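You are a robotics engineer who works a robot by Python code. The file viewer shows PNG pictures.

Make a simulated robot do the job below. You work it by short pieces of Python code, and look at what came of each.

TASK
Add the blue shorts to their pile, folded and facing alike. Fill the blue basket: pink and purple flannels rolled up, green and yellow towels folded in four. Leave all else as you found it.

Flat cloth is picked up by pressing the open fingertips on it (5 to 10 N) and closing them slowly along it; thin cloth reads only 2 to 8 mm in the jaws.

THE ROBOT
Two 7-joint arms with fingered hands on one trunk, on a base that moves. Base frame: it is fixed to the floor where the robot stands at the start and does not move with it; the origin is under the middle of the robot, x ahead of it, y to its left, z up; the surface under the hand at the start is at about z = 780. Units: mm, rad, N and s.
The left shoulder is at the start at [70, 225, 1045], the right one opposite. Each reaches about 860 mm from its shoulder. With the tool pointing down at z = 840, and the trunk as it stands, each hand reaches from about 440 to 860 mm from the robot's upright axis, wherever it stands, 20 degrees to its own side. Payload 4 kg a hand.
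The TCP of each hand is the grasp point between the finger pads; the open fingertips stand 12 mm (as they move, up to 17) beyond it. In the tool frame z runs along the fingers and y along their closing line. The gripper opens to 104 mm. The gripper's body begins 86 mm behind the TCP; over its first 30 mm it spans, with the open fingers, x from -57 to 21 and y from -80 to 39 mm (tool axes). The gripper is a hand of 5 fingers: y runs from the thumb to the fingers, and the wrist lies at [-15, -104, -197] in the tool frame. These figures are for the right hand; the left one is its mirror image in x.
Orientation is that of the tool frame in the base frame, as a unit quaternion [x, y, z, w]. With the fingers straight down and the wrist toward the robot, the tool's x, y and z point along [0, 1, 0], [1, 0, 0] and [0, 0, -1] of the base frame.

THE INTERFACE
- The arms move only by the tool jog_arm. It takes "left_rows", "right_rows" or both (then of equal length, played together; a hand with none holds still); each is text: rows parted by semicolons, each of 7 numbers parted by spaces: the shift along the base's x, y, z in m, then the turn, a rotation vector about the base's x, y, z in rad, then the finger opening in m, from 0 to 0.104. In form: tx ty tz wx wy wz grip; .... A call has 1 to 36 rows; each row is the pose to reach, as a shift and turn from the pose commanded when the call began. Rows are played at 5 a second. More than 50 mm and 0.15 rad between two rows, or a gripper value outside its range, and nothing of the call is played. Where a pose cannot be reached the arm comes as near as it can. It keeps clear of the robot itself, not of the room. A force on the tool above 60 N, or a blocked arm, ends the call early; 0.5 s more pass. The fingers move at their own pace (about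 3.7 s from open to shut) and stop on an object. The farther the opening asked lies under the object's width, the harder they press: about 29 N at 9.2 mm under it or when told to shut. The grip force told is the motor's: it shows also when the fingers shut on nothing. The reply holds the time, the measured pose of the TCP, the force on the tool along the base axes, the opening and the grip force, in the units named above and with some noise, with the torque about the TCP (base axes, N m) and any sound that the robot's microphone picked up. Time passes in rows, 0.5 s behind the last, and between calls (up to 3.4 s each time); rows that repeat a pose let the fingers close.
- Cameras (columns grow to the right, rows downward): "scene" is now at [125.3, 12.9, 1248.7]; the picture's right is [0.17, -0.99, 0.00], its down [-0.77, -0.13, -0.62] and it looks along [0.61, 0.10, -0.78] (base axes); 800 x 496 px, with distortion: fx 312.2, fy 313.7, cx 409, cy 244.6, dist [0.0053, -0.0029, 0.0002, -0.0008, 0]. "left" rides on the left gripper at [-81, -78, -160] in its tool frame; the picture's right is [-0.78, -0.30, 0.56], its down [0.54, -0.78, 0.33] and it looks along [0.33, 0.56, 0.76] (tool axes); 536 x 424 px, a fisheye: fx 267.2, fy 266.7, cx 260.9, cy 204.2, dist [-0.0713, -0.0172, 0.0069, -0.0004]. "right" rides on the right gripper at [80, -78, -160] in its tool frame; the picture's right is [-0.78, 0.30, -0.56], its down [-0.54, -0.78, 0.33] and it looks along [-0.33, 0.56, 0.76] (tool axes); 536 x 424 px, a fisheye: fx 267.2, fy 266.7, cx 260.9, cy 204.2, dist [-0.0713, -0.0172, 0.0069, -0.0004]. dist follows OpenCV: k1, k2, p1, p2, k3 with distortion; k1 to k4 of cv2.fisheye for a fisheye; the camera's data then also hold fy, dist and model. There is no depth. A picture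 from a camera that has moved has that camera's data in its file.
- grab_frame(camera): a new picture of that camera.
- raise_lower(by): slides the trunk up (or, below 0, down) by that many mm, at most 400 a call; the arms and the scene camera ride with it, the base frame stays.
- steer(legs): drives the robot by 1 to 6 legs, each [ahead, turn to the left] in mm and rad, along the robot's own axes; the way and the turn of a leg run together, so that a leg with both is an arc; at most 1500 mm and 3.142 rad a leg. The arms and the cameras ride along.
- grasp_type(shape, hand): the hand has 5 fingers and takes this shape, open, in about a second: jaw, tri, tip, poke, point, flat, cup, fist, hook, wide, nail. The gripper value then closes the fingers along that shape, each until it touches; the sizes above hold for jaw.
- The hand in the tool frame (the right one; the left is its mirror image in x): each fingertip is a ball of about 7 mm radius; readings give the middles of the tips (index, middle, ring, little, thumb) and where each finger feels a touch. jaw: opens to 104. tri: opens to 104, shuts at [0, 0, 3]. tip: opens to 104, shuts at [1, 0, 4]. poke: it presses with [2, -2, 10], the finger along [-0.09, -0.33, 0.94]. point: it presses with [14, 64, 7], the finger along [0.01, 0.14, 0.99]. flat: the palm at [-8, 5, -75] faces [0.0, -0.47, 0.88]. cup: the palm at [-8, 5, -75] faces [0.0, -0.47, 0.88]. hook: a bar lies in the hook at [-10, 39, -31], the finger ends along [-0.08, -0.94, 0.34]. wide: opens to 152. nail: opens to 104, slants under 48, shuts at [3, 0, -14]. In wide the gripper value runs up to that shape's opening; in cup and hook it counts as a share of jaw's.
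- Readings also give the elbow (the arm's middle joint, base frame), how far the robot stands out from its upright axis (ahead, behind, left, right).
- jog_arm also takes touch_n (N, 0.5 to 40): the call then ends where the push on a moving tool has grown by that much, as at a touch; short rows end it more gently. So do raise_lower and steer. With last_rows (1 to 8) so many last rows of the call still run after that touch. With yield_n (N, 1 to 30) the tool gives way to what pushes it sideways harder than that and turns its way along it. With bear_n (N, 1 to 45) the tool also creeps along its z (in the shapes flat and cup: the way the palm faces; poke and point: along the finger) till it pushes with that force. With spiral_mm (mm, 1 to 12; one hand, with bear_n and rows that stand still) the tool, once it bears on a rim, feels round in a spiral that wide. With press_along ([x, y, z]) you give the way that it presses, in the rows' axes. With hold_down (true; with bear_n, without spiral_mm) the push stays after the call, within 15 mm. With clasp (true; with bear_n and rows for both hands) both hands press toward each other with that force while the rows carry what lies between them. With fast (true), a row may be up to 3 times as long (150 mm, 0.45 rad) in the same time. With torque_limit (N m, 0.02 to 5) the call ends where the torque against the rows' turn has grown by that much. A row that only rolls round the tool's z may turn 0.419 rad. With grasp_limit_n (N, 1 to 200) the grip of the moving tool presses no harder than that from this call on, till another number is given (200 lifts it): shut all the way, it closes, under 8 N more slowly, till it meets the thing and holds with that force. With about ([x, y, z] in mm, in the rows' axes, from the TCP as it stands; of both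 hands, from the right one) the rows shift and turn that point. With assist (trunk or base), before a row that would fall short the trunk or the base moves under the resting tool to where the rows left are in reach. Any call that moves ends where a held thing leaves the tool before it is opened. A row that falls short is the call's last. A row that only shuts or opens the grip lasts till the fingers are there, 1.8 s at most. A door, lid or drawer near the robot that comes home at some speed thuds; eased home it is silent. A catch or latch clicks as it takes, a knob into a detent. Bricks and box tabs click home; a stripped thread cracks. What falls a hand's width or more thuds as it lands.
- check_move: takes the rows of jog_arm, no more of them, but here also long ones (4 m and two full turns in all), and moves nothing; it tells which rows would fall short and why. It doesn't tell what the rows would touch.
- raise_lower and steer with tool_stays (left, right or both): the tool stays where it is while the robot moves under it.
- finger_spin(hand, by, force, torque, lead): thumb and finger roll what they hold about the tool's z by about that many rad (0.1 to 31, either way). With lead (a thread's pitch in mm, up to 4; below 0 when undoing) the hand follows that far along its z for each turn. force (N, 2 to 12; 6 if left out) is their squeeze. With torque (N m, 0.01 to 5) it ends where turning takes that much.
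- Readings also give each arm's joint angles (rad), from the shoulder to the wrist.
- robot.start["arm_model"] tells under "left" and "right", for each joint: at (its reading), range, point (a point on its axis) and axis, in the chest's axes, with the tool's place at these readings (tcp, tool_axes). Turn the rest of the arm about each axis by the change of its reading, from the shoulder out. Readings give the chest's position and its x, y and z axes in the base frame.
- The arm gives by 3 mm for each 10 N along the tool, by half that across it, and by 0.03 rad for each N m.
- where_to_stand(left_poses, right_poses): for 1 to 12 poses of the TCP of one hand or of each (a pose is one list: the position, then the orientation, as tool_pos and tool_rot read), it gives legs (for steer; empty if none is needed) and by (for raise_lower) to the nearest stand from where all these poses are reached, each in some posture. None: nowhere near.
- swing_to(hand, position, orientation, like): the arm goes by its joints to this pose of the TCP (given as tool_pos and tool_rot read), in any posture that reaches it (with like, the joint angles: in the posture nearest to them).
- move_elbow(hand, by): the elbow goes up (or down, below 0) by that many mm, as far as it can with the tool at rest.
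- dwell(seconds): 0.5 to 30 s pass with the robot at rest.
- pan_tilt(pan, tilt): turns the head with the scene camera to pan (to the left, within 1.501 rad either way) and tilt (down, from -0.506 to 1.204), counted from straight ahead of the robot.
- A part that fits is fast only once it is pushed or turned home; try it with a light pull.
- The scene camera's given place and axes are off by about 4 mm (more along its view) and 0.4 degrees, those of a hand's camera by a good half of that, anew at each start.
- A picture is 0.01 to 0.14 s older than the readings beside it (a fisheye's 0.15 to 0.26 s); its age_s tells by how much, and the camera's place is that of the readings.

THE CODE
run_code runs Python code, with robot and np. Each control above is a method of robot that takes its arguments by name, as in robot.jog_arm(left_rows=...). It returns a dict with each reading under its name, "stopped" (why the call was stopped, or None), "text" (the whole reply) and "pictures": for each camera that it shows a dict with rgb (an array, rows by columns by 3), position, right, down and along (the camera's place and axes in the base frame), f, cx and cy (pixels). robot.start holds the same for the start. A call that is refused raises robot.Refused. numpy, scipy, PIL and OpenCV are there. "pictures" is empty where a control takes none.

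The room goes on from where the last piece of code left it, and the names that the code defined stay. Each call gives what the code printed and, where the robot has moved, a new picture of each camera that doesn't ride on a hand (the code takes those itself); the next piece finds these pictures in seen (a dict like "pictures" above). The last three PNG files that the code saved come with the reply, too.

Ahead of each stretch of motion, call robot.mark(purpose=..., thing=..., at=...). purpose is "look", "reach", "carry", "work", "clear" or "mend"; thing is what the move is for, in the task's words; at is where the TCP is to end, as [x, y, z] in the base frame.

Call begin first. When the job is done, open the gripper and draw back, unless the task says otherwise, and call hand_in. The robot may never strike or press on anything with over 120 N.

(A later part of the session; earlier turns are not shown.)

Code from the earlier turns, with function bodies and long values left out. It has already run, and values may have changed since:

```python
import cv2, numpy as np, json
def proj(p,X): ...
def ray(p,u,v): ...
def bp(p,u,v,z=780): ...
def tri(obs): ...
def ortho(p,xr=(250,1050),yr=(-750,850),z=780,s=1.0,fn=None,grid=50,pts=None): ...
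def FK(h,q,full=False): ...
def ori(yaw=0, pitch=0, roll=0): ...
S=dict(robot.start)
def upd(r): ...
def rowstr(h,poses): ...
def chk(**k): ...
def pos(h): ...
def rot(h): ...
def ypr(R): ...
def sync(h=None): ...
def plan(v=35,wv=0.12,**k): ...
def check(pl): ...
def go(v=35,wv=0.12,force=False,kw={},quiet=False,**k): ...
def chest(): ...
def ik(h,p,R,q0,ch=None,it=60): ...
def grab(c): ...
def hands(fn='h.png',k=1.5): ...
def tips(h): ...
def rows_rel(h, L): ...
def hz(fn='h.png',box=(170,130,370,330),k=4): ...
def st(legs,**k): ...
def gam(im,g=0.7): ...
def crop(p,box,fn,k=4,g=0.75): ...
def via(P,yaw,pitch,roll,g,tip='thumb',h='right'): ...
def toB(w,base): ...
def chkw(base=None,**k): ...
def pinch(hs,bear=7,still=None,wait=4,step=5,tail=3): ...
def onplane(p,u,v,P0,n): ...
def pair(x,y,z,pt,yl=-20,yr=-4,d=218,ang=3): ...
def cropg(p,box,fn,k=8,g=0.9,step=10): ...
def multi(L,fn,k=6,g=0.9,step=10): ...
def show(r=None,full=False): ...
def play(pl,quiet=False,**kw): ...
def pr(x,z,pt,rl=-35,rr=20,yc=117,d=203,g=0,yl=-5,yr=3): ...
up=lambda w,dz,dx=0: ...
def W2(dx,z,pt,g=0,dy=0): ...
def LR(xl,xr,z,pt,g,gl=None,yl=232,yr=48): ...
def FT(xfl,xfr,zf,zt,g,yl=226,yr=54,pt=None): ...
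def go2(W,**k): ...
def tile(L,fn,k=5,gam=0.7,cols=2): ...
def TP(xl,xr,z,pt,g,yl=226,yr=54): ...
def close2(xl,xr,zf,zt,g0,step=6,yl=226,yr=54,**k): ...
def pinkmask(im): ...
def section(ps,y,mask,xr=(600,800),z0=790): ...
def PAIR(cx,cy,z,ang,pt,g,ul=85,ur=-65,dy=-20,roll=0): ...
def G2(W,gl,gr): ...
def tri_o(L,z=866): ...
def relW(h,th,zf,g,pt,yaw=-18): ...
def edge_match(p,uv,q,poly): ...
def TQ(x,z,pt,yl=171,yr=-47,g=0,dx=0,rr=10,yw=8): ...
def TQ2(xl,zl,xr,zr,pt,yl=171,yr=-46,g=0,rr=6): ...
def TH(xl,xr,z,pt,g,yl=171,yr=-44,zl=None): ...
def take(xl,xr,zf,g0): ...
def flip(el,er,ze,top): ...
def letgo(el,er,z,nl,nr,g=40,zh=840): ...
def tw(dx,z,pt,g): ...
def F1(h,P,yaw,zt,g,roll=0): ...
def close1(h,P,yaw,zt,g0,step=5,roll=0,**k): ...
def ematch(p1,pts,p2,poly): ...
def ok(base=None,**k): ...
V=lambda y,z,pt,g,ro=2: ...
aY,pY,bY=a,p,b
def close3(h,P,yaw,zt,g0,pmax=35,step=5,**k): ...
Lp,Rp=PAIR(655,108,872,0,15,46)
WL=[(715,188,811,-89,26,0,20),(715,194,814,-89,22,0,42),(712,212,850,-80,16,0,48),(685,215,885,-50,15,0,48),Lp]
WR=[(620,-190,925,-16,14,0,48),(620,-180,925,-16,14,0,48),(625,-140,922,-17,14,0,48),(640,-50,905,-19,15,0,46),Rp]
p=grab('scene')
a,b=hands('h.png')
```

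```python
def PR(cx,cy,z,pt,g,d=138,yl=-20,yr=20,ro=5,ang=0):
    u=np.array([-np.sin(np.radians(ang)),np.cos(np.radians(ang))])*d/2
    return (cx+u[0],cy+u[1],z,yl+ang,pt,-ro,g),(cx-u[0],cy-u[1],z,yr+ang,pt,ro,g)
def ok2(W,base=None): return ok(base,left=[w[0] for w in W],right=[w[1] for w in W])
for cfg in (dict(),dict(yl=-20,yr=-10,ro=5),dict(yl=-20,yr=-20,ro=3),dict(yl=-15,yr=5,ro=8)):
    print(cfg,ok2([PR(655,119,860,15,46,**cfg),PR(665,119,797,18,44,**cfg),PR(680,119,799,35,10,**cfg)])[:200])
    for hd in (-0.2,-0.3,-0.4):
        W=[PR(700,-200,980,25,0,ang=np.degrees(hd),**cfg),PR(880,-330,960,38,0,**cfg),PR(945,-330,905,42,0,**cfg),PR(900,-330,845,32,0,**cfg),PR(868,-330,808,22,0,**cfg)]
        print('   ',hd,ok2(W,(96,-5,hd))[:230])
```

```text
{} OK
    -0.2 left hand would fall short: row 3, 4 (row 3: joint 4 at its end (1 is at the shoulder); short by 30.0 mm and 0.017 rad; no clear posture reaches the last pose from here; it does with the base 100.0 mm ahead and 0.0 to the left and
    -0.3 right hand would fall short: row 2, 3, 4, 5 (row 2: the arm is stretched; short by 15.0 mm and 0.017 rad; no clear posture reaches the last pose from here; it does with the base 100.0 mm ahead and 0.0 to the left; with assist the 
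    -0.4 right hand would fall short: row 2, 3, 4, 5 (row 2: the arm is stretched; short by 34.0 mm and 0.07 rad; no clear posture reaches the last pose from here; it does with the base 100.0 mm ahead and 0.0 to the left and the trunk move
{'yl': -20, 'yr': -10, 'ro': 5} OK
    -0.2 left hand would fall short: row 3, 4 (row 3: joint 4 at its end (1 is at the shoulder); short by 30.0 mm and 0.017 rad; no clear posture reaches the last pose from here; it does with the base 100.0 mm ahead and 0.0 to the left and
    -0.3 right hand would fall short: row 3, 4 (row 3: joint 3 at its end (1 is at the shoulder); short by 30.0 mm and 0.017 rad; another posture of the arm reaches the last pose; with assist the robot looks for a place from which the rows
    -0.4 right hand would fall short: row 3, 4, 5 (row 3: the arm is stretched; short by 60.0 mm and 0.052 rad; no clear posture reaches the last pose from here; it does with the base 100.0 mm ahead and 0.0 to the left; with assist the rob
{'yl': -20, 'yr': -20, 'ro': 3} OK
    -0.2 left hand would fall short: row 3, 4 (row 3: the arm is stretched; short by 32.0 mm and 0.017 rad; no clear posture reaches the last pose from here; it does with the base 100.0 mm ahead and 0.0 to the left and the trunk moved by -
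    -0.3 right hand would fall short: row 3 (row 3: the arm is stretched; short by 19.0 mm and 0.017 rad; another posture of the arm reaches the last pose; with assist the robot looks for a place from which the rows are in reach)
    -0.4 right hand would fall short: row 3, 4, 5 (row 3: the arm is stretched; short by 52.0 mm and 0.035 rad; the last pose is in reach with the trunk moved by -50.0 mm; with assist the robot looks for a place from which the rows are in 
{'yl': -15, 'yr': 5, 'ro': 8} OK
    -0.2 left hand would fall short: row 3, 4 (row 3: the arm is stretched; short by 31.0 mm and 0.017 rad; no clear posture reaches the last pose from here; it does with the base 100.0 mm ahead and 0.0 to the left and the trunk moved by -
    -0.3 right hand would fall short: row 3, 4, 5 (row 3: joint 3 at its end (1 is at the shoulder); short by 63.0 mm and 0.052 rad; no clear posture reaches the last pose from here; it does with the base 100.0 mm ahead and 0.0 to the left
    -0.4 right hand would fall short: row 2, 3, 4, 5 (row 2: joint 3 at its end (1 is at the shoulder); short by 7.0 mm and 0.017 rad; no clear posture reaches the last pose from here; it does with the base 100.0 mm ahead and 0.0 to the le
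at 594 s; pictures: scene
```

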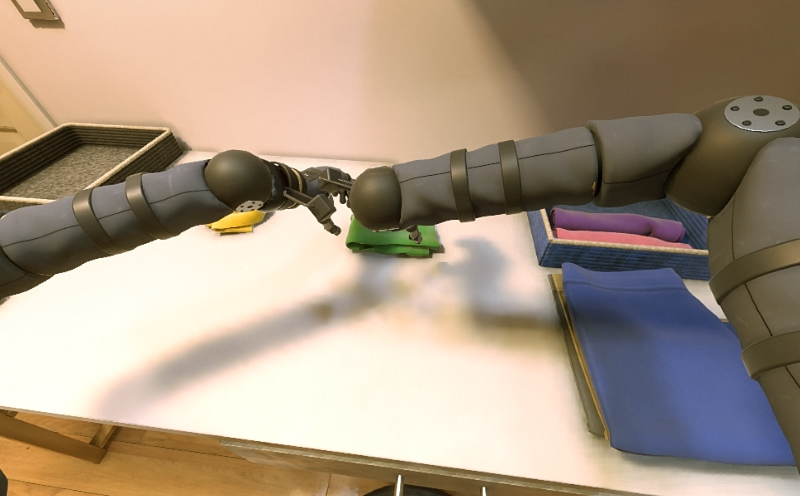

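```python
import re
def short(t): 
    if t=='OK': return t
    return ' '.join(re.findall(r'(left|right) hand would',t))+' '+' '.join(re.findall(r'short: (row [\d, ]+)',t))+' '.join(re.findall(r'short by ([\d.]+) mm',t))
cfg=dict(yl=-22,yr=-18,ro=3)
for cy in (-300,-320):
  for hd in (-0.16,-0.2,-0.24,-0.28):
    for dz in (0,-60):
        W=[PR(700,-200,980,25,0,ang=np.degrees(hd),**cfg),PR(880,cy,960,40,0,**cfg),PR(935,cy,900,45,0,**cfg),PR(895,cy,845,34,0,**cfg),PR(862,cy,808,22,0,**cfg)]
        t=chkw((96,-5,hd,dz),left=[w[0] for w in W],right=[w[1] for w in W])
        print(cy,hd,dz,'OK' if 'every row is in reach' in t else short(t))
```

```text
-300 -0.16 0 left row 3 4.0
-300 -0.16 -60 OK
-300 -0.2 0 OK
-300 -0.2 -60 OK
-300 -0.24 0 OK
-300 -0.24 -60 OK
-300 -0.28 0 OK
-300 -0.28 -60 OK
-320 -0.16 0 left row 3, 4 21.0
-320 -0.16 -60 left row 3 17.0
-320 -0.2 0 left row 3 7.0
-320 -0.2 -60 OK
-320 -0.24 0 OK
-320 -0.24 -60 OK
-320 -0.28 0 OK
-320 -0.28 -60 OK
at 594 s; pictures: scene
```

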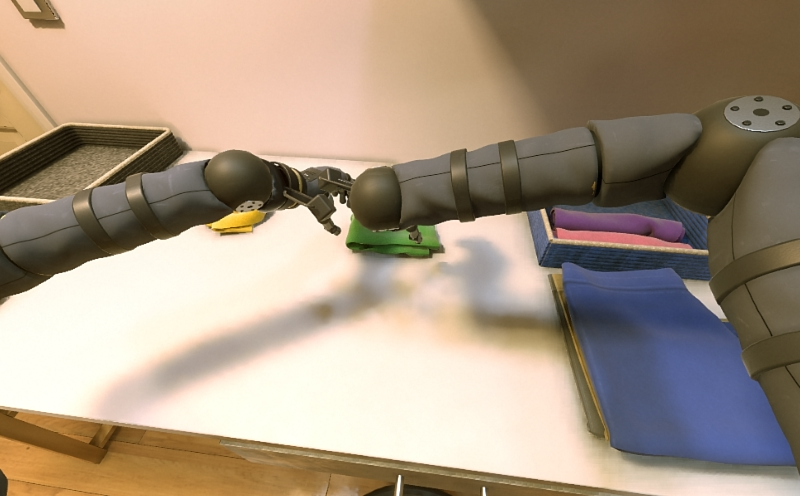

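```python
def FQ(h,P,yaw,ro,zt,g,pmax=35):
    pt=min(pmax,np.degrees(np.arcsin(min(1,(P[2]-zt)/(g+14))))); return via(P,yaw,pt,ro,g,tip='mid',h=h)
def close4(spec,zt,g0,pmax=35,step=4,tail=3,**k):
    pl={}
    for h,(P,yaw,ro) in spec.items():
        W=[FQ(h,P,yaw,ro,zt,g,pmax) for g in np.linspace(g0,8,int(np.ceil((g0-8)/step))+1)[1:]]
        W+=[(*W[-1][:6],0)]*tail
        pl[h]=[(np.array(q[:3]),ori(*q[3:6]),q[6]/1000) for q in W]
    c=check(pl)
    if 'every row is in reach' not in c: print(c); raise RuntimeError('reach')
    return play(pl,**k)
spec={'left':((691,183,804),-22,-3),'right':((697,43,804),-18,3)}
wl=FQ('left',*spec['left'],786,50); wr=FQ('right',*spec['right'],786,50)
robot.mark(purpose='reach',thing='green towel',at=[round(v) for v in wr[:3]])
r=go(left=[up(wl,32),up(wl,10),wl],right=[up(wr,32),up(wr,10),wr],v=[20,8,4],quiet=True)
for h in spec: print(tips(h),S[h+'_contact_force'])
if not r['stopped']:
    r=close4(spec,786,50,step=4.5,grasp_limit_n=20)
    a,b=hands('h.png')
```

```text
[[687. 175. 808.]
 [695. 190. 807.]
 [700. 206. 810.]
 [706. 221. 822.]
 [632. 204. 789.]] [-2.3, 0.7, 4.4]
[[698.  52. 807.]
 [694.  35. 806.]
 [688.  19. 809.]
 [682.   5. 821.]
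 [639.  64. 790.]] [-1.1, -2.0, 4.1]
left [679.2, 185.0, 800.2] ypr [-22.0, 34.0, -3.0] w 9.9 gf 20.2 F [-2.2, -1.2, 3.0] elb [287.0, 501.0, 932.0] q [0.87, 1.02, -1.18, 1.97, 0.19, -0.47, 1.1]
right [687.5, 48.4, 799.9] ypr [-18.0, 35.0, 3.0] w 11.5 gf 19.9 F [0.3, 0.1, -1.6] elb [503.0, -187.0, 1054.0] q [1.62, -0.02, -2.08, 1.64, 0.49, -1.72, 2.23]
t 599.5 base [93.6, -4.7, 0.051] chest z 1046.9
at 599 s; pictures: scene, h.png
```

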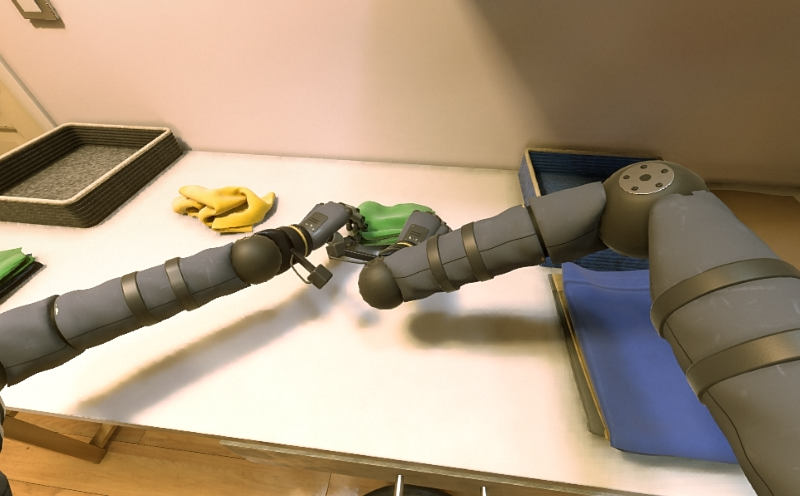

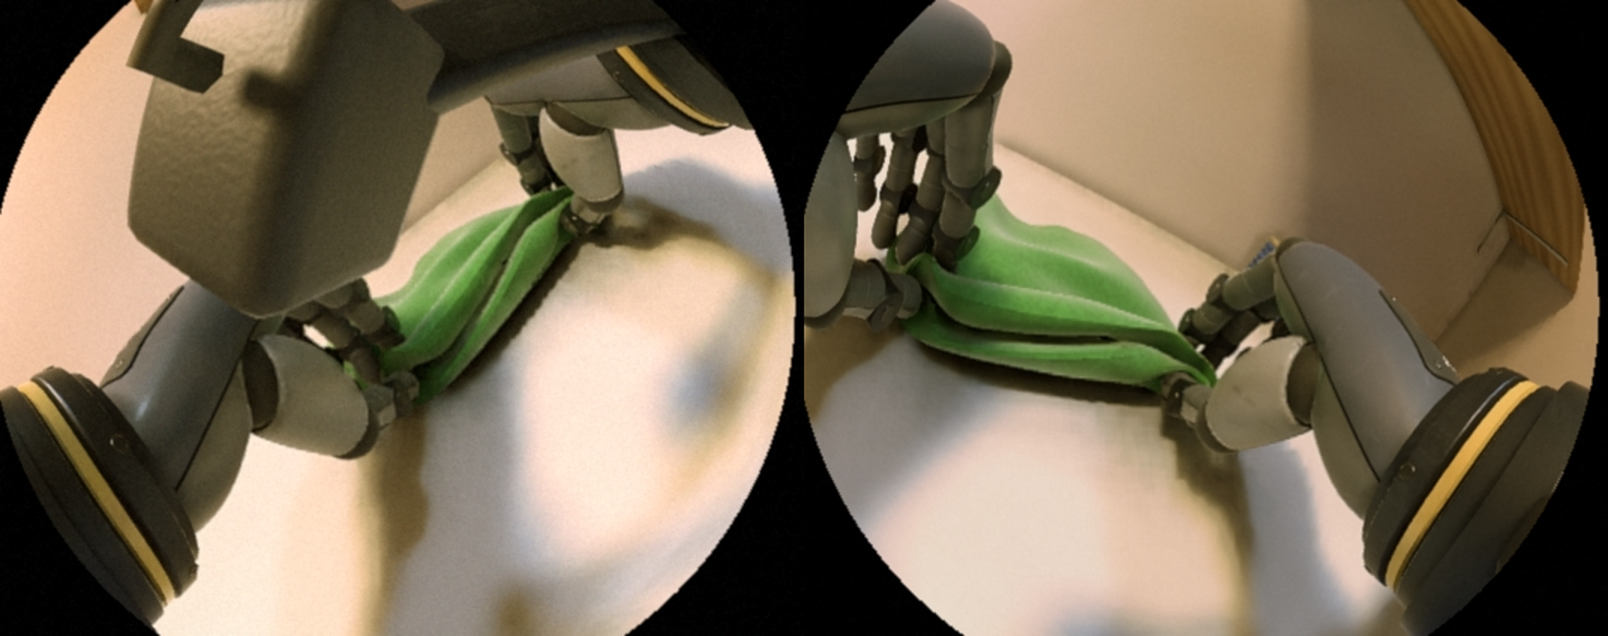

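```python
cfg=dict(yl=-22,yr=-18,ro=3,d=139)
robot.mark(purpose='carry',thing='green towel',at=[760,-10,975])
W=[((683,185,825,-22,32,-3,0),(689,47,825,-18,32,3,0)),PR(715,100,905,26,0,**cfg),PR(760,55,978,22,0,ang=4,**cfg)]
r=go2(W,v=[12,22,25])
p=grab('scene'); a,b=hands('h.png')
```

```text
left [755.9, 123.5, 976.4] ypr [-18.0, 22.0, -3.0] w 6.2 gf 20.0 F [-1.7, 0.9, -0.3] elb [408.0, 433.0, 1050.0] q [1.56, 0.7, -1.34, 1.69, 0.98, -0.95, 0.78]
right [765.5, -15.5, 977.4] ypr [-14.0, 22.0, 3.0] w 8.7 gf 20.1 F [-1.3, 0.4, -1.2] elb [484.0, -288.0, 1148.0] q [1.9, 0.29, -1.79, 1.57, 0.85, -1.42, 1.67]
t 602.2 base [93.6, -4.7, 0.051] chest z 1047.4
at 602 s; pictures: scene, h.png
```

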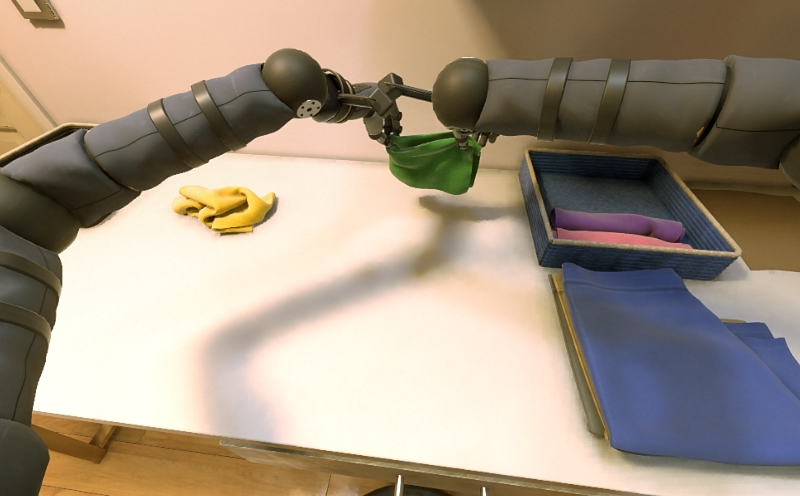

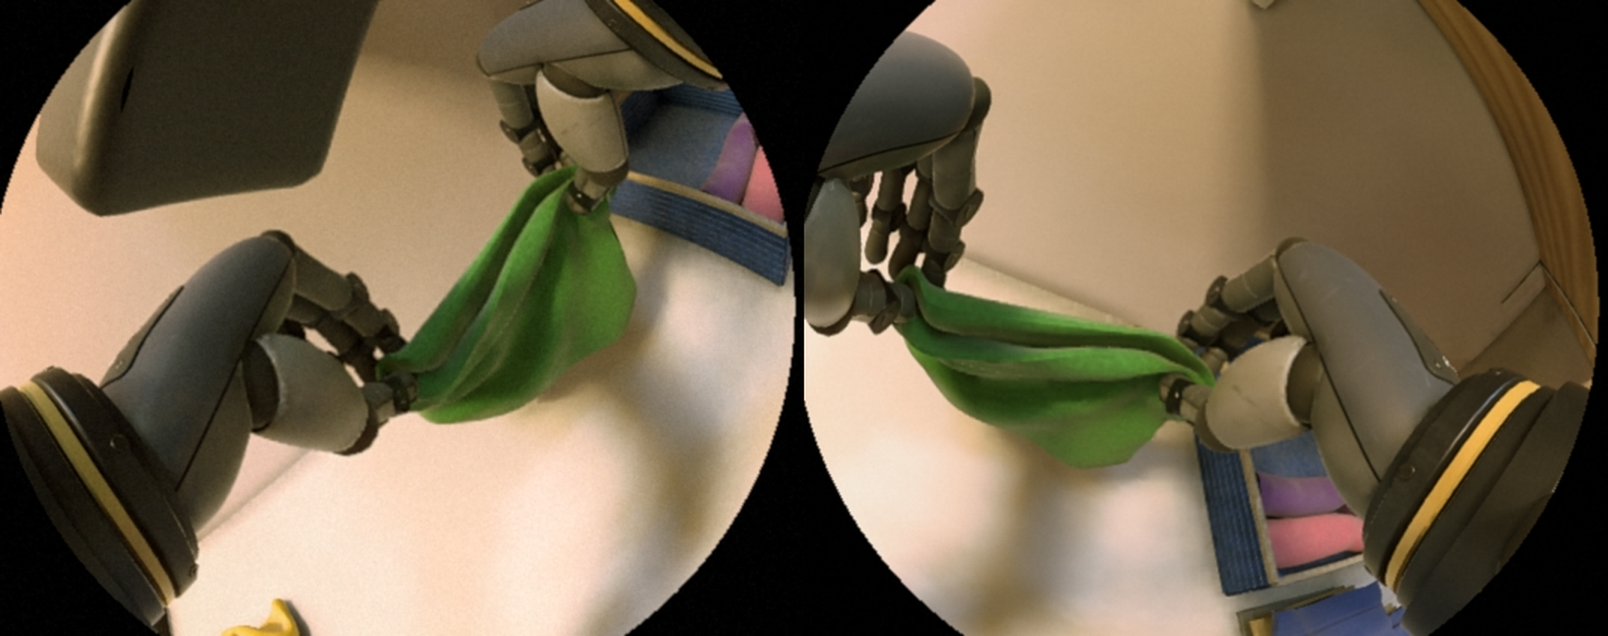

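```python
p=grab('scene'); a,b=hands('h.png')
multi([(p,(375,120,500,205)),(a,(240,100,440,300)),(b,(50,160,290,330))],'t.png',3.4,0.6,20)
```

```text
Traceback (most recent call last):
  File "code220", line 2, in <module>
    multi([(p,(375,120,500,205)),(a,(240,100,440,300)),(b,(50,160,290,330))],'t.png',3.4,0.6,20)
    ~~~~~^^^^^^^^^^^^^^^^^^^^^^^^^^^^^^^^^^^^^^^^^^^^^^^^^^^^^^^^^^^^^^^^^^^^^^^^^^^^^^^^^^^^^^^
  File "code41", line 12, in multi
    ims=[cropg(p_,bx,None,k,g,step) for p_,bx in L]
         ~~~~~^^^^^^^^^^^^^^^^^^^^^
  File "code41", line 4, in cropg
    im=Image.fromarray(gam(p['rgb'],g)).crop(box); im=im.resize((im.width*k,im.height*k),Image.BICUBIC); d=ImageDraw.Draw(im,'RGBA')
                                                      ~~~~~~~~~^^^^^^^^^^^^^^^^^^^^^^^^^^^^^^^^^^^^^^^^
TypeError: 'float' object cannot be interpreted as an integer
at 604 s; pictures: h.png
```

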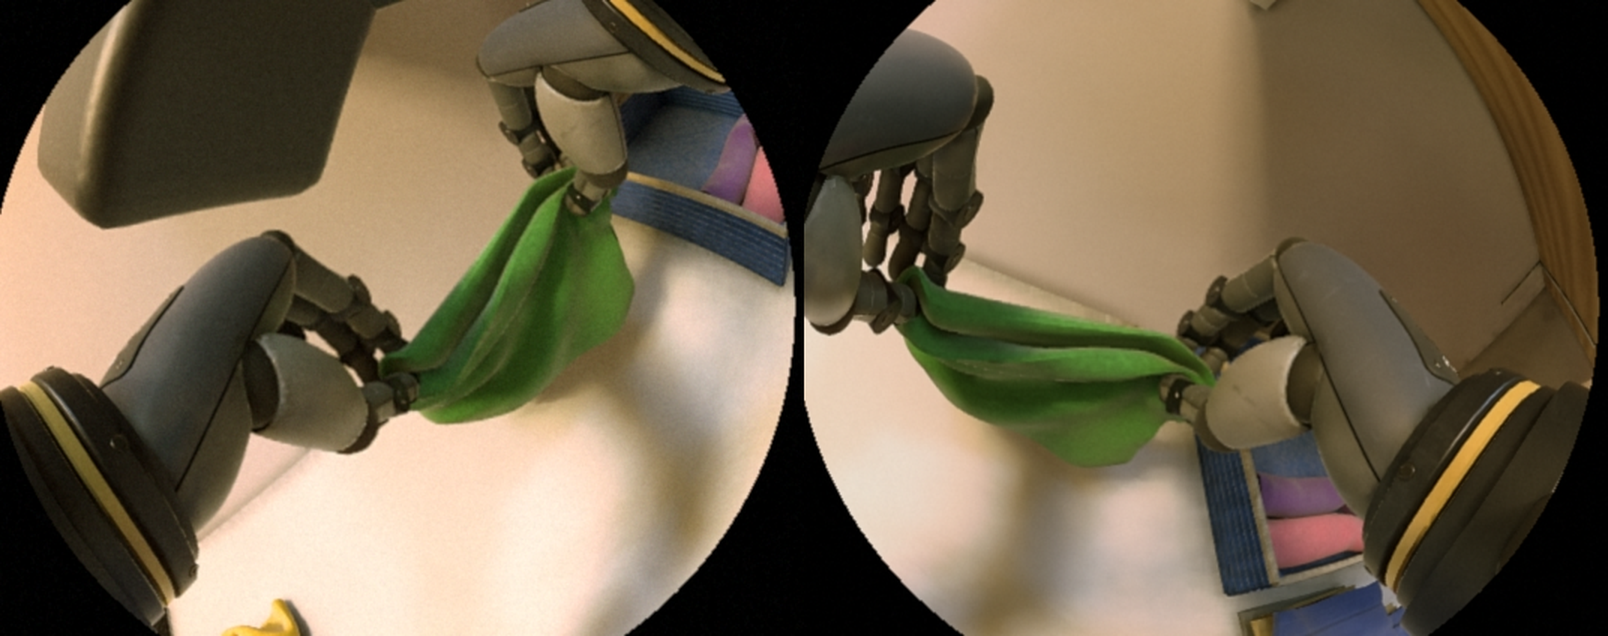

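```python
multi([(p,(375,120,500,205))],'t.png',9,0.6,10)
multi([(a,(240,100,440,300)),(b,(50,160,290,330))],'t2.png',4,0.6,20)
```

```text
at 604 s; pictures: t.png, t2.png
```

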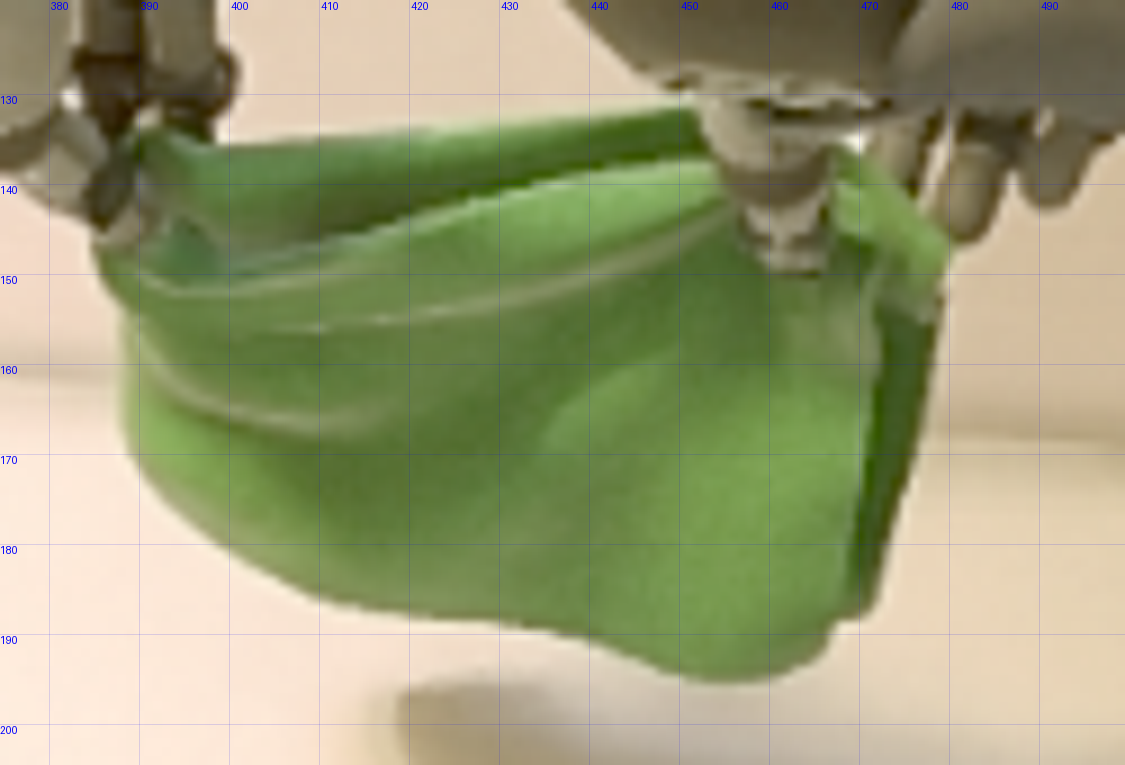

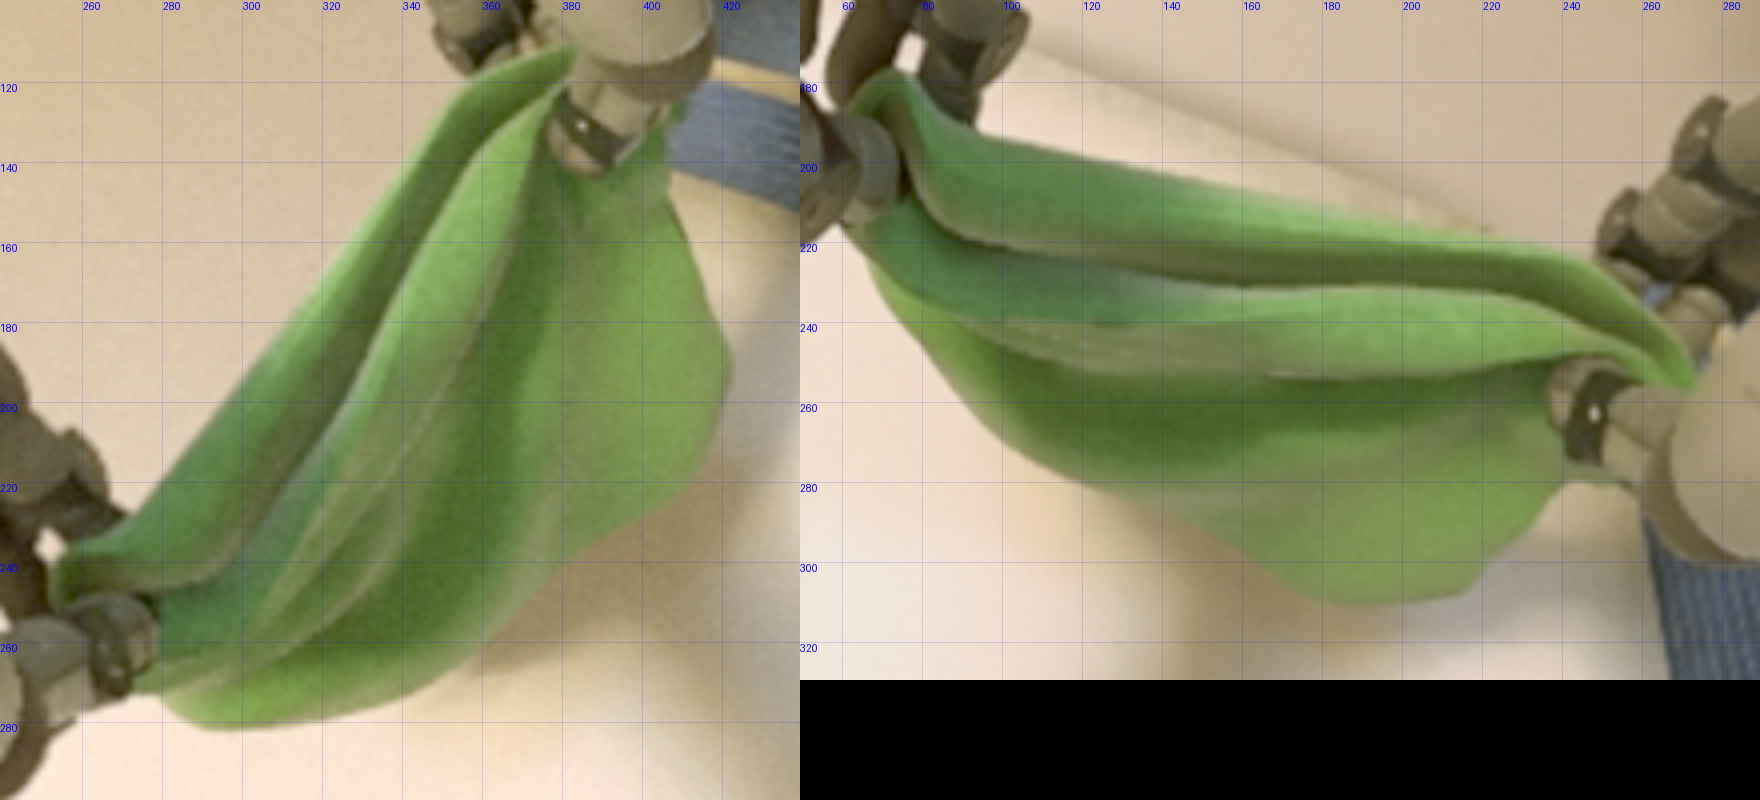

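```python
def gmask(p_):
    im=p_['rgb'].astype(float); return (im[...,1]>im[...,0]*1.05)&(im[...,1]>im[...,2]*1.25)
def bgmask(p_):
    im=p_['rgb'].astype(float); return (im.sum(-1)>330)&(im[...,0]>im[...,1]*1.02)
xs=np.arange(700,880,3.);ys=np.arange(-70,180,3.);zs=np.arange(830,1000,3.)
G=np.stack(np.meshgrid(xs,ys,zs,indexing='ij'),-1); occ=np.ones(G.shape[:3],bool)
for q in (p,a,b):
    uv=np.round(proj(q,G)).astype(int); m=bgmask(q); H,Wd=m.shape
    ins=(uv[...,0]>=0)&(uv[...,0]<Wd)&(uv[...,1]>=0)&(uv[...,1]<H)
    occ&=~(ins&m[uv[...,1].clip(0,H-1),uv[...,0].clip(0,Wd-1)])
uv=np.round(proj(p,G)).astype(int); occ&=gmask(p)[uv[...,1],uv[...,0]]
for y in range(140,-60,-18):
    j=np.argmin(abs(ys-y)); sl=occ[:,j,:]
    if sl.any():
        i,k=np.nonzero(sl); m=k.min(); print(y,'lowest z',zs[m],'x',xs[i[k==m]].mean().round(),'| x range',xs[i.min()],xs[i.max()])
```

```text
140 lowest z 830.0 x 872.0 | x range 790.0 877.0
122 lowest z 830.0 x 864.0 | x range 736.0 877.0
104 lowest z 830.0 x 854.0 | x range 715.0 877.0
86 lowest z 830.0 x 852.0 | x range 706.0 877.0
68 lowest z 830.0 x 850.0 | x range 700.0 877.0
50 lowest z 830.0 x 850.0 | x range 700.0 877.0
32 lowest z 830.0 x 850.0 | x range 706.0 877.0
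14 lowest z 830.0 x 846.0 | x range 709.0 877.0
-4 lowest z 830.0 x 841.0 | x range 700.0 877.0
-22 lowest z 830.0 x 844.0 | x range 700.0 877.0
-40 lowest z 830.0 x 856.0 | x range 724.0 877.0
at 604 s; pictures: none, as the robot has not moved
```

```python
robot.mark(purpose='carry',thing='green towel',at=[930,-392,925])
r=st([[0,-0.305]])
cy=-323
W=[PR(850,-270,985,34,0,ang=-6,**cfg),PR(915,cy,955,42,0,**cfg),PR(930,cy,918,45,0,**cfg)]
r=go2(W,v=[30,25,15])
p=grab('scene'); a,b=hands('h.png')
```

```text
left [764.3, -80.4, 976.6] ypr [-35.0, 22.0, -3.0] w 3.7 gf 20.1 F [-0.6, 0.0, 0.9] elb [525.0, 318.0, 1050.0] q [1.56, 0.7, -1.34, 1.69, 0.97, -0.95, 0.78]
right [732.0, -215.8, 977.9] ypr [-32.0, 22.0, 3.0] w 6.5 gf 20.7 F [-1.2, 1.0, 0.2] elb [381.0, -392.0, 1148.0] q [1.9, 0.29, -1.79, 1.56, 0.85, -1.42, 1.67]
t 606.2 base [93.0, -7.6, -0.256] chest z 1047.5
left [929.0, -254.0, 917.8] ypr [-22.0, 45.0, -3.0] w 1.6 gf 20.3 F [-1.9, 0.6, -0.9] elb [520.0, 66.0, 1003.0] q [1.42, -0.08, -1.41, 0.51, 0.03, -0.42, 1.4]
right [929.7, -392.6, 917.9] ypr [-18.0, 45.0, 3.0] w 6.5 gf 19.8 F [-0.8, -0.8, -1.7] elb [412.0, -361.0, 1026.0] q [1.51, 0.18, -1.75, 0.53, 0.15, -0.36, 1.65]
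t 609.3 base [93.0, -7.6, -0.256] chest z 1047.8
at 610 s; pictures: scene, h.png
```

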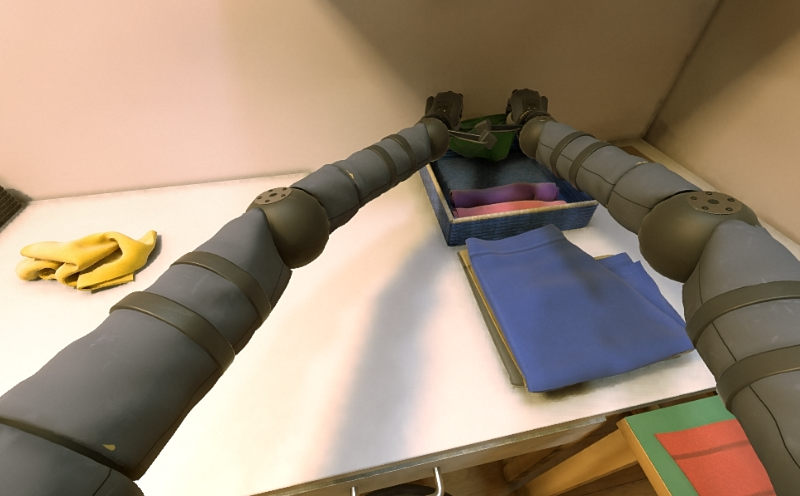

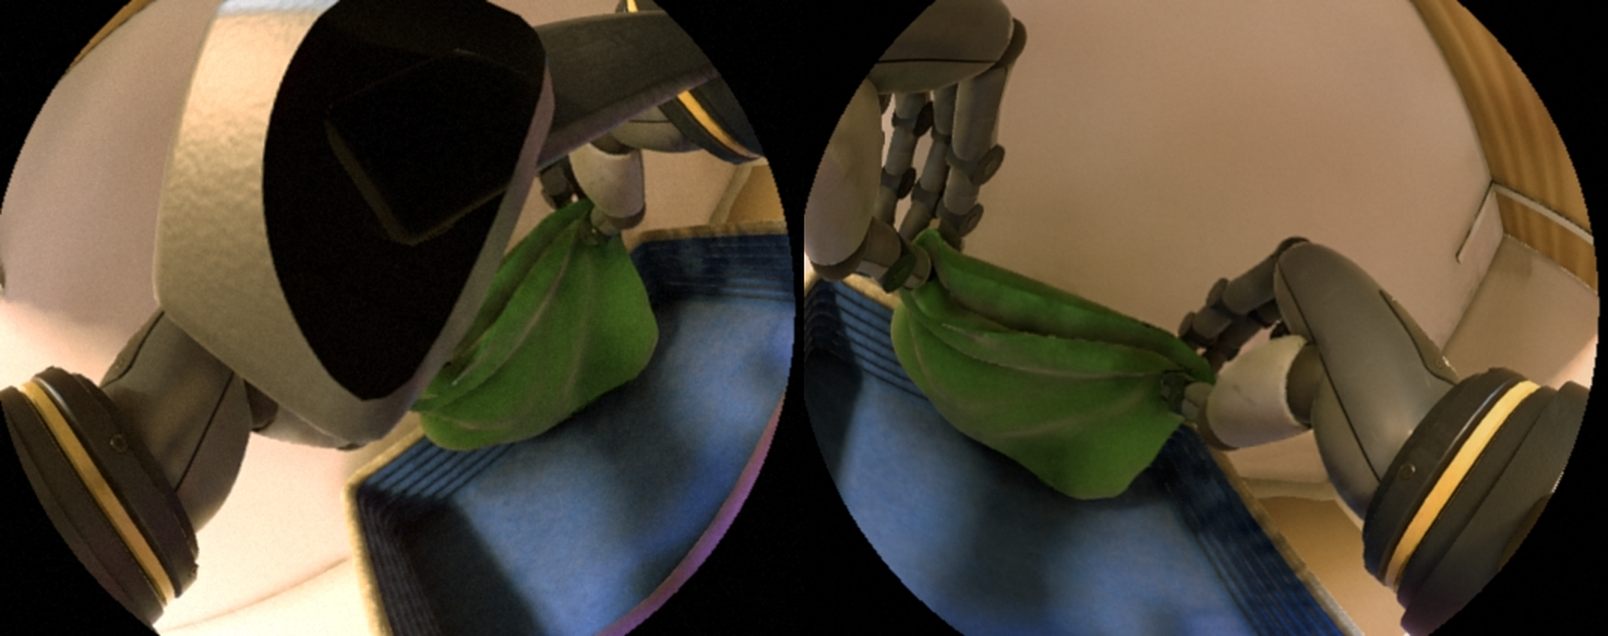

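```python
robot.mark(purpose='carry',thing='green towel',at=[858,-392,812])
W=[PR(928,cy,895,43,0,**cfg),PR(893,cy,850,34,0,**cfg),PR(858,cy,814,23,0,**cfg)]
r=go2(W,v=[12,14,12])
p=grab('scene'); a,b=hands('h.png')
```

```text
left [858.6, -253.5, 814.6] ypr [-22.0, 23.0, -3.0] w 1.2 gf 19.8 F [0.0, 0.4, 1.6] elb [523.0, 85.0, 981.0] q [1.36, -0.03, -1.44, 0.72, 0.51, -0.69, 1.05]
right [858.3, -392.0, 814.4] ypr [-18.0, 23.0, 3.0] w 5.9 gf 19.7 F [1.7, -0.8, -0.5] elb [389.0, -410.0, 1034.0] q [1.55, 0.34, -1.92, 0.84, 0.81, -0.51, 1.24]
t 612.4 base [93.0, -7.6, -0.256] chest z 1048.3
at 612 s; pictures: scene, h.png
```

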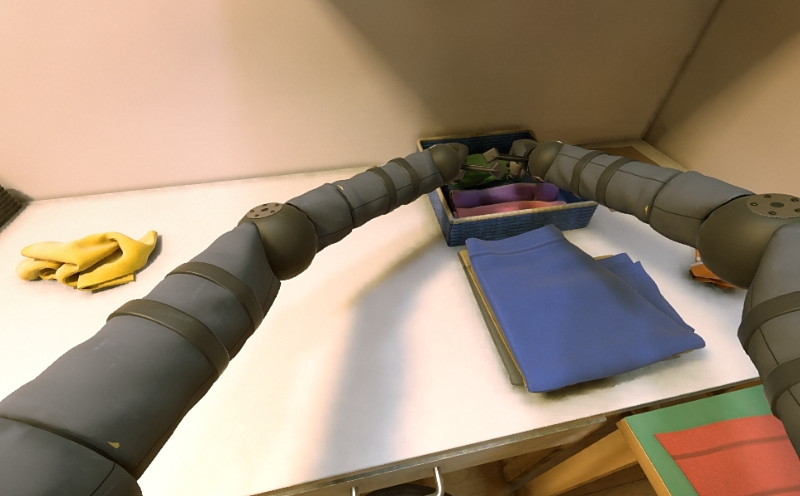

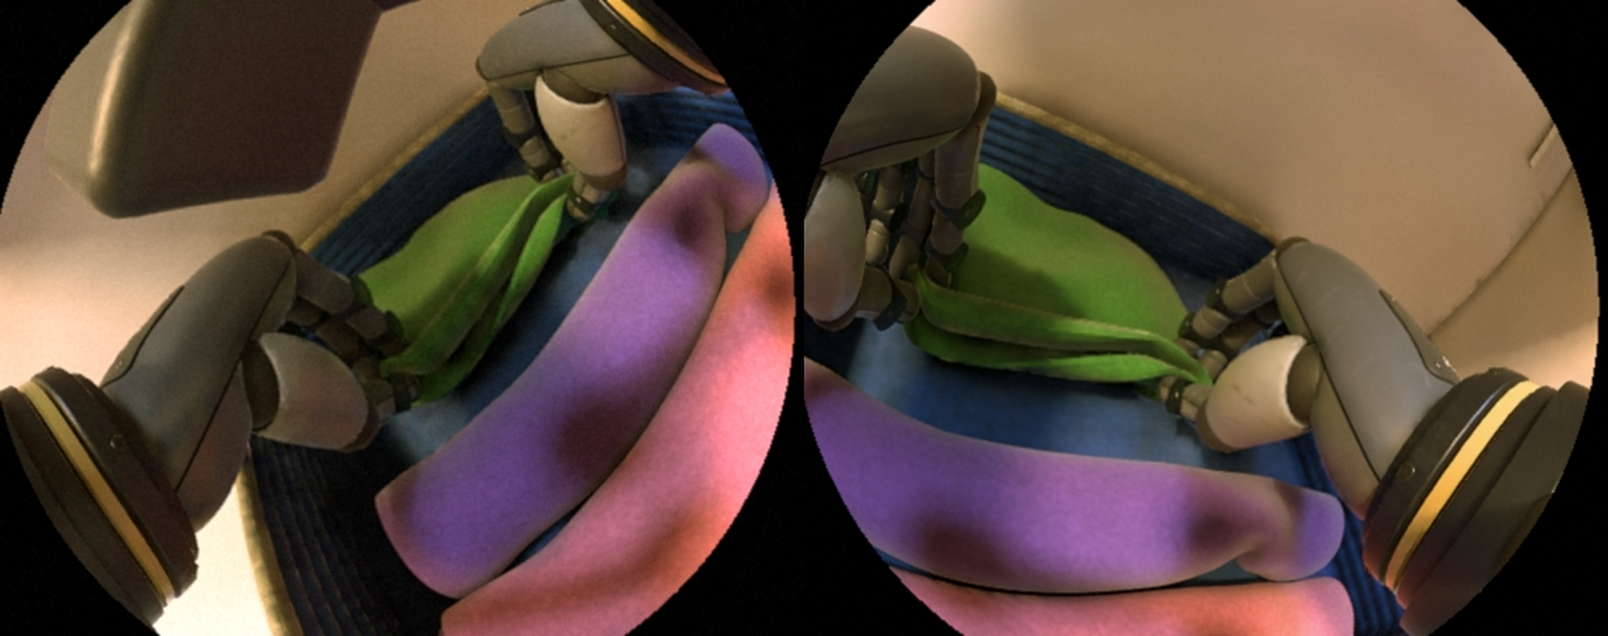

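```python
robot.mark(purpose='clear',thing='green towel',at=[800,-350,940])
W=[PR(857,cy,816,20,22,**cfg),PR(855,cy,822,16,42,**cfg),PR(848,cy,862,14,44,**cfg),PR(815,cy+15,930,14,46,**dict(cfg,d=170))]
r=go2(W,v=[2,3,14,25])
p=grab('scene'); a,b=hands('h.png')
ortho(b,(740,1010),(-520,-170),805,3,'o.png')
```

```text
left [814.6, -223.0, 930.1] ypr [-22.0, 14.0, -3.0] w 45.9 gf 0.1 F [-0.4, 0.1, -1.0] elb [543.0, 129.0, 1052.0] q [1.57, 0.12, -1.41, 1.02, 0.86, -1.05, 0.91]
right [814.7, -393.8, 930.3] ypr [-18.0, 14.0, 3.0] w 45.3 gf 0.0 F [1.3, -0.1, -0.1] elb [363.0, -438.0, 1113.0] q [1.81, 0.44, -1.9, 1.02, 1.26, -0.78, 0.88]
t 614.8 base [93.0, -7.6, -0.256] chest z 1047.7
at 615 s; pictures: scene, h.png, o.png
```

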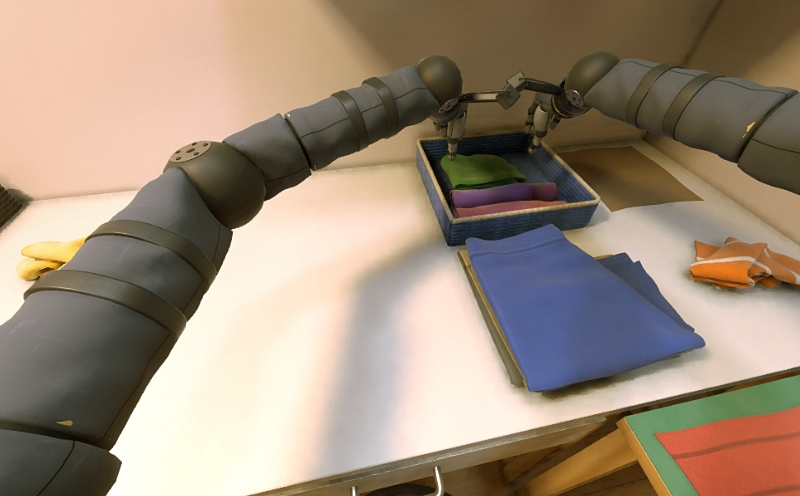

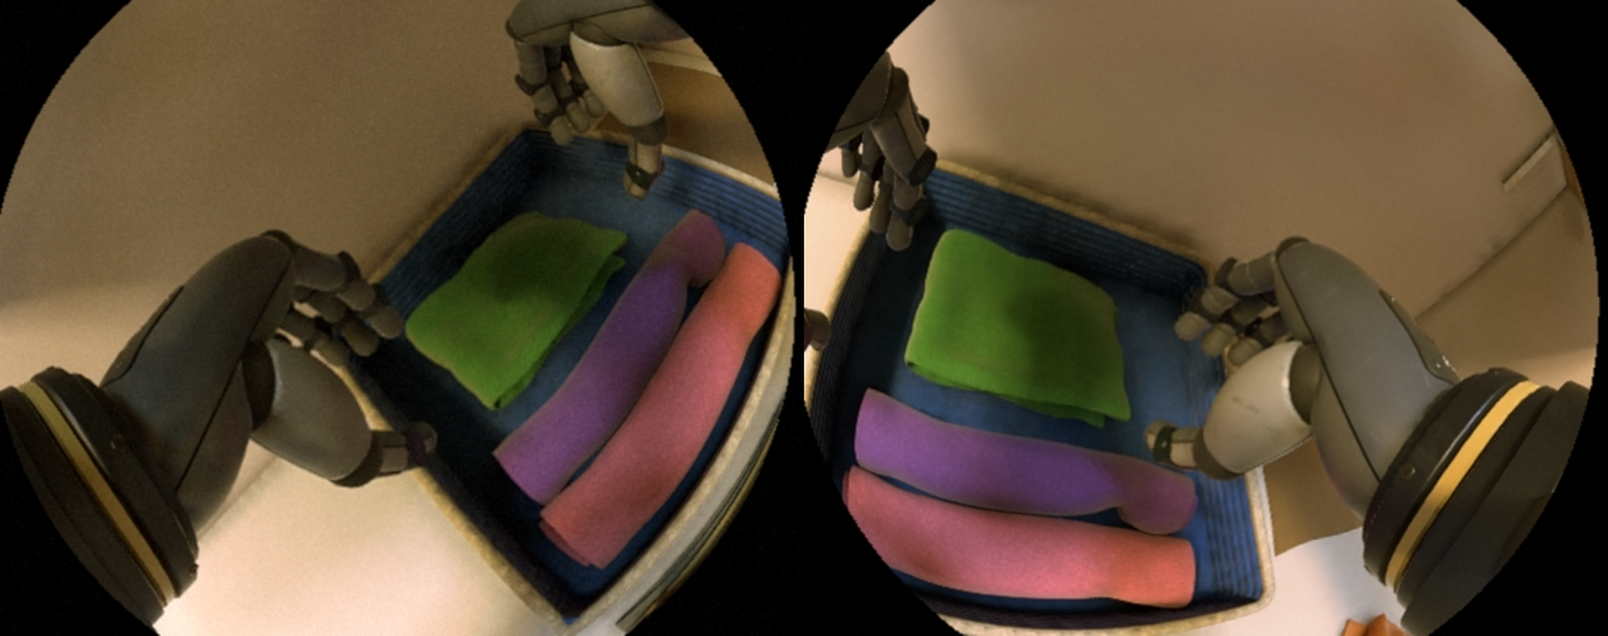

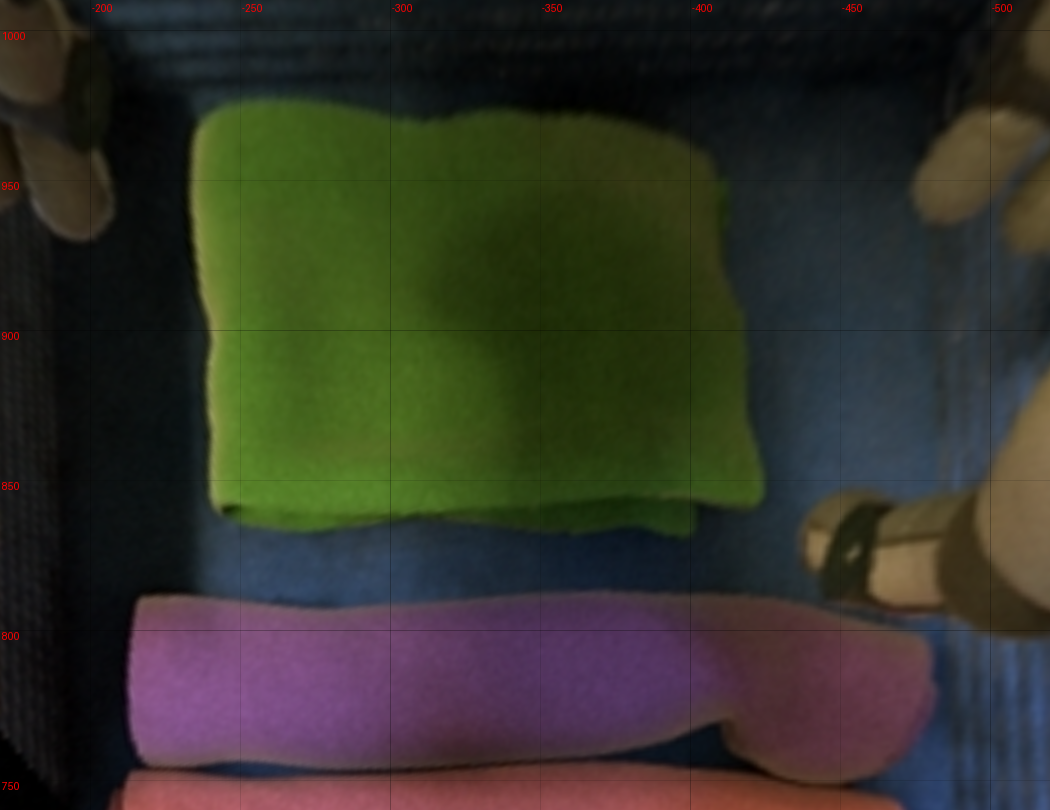

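```python
aB,bB,pB=a,b,p
multi([(p,(5,215,175,305))],'t.png',9,1.0,10)
multi([(aY,(205,175,375,325)),(pY,(165,175,285,245))],'t2.png',6,1.0,10)
ortho(aY,(600,900),(380,720),800,3.2,'o.png')
```

```text
at 615 s; pictures: t.png, t2.png, o.png
```

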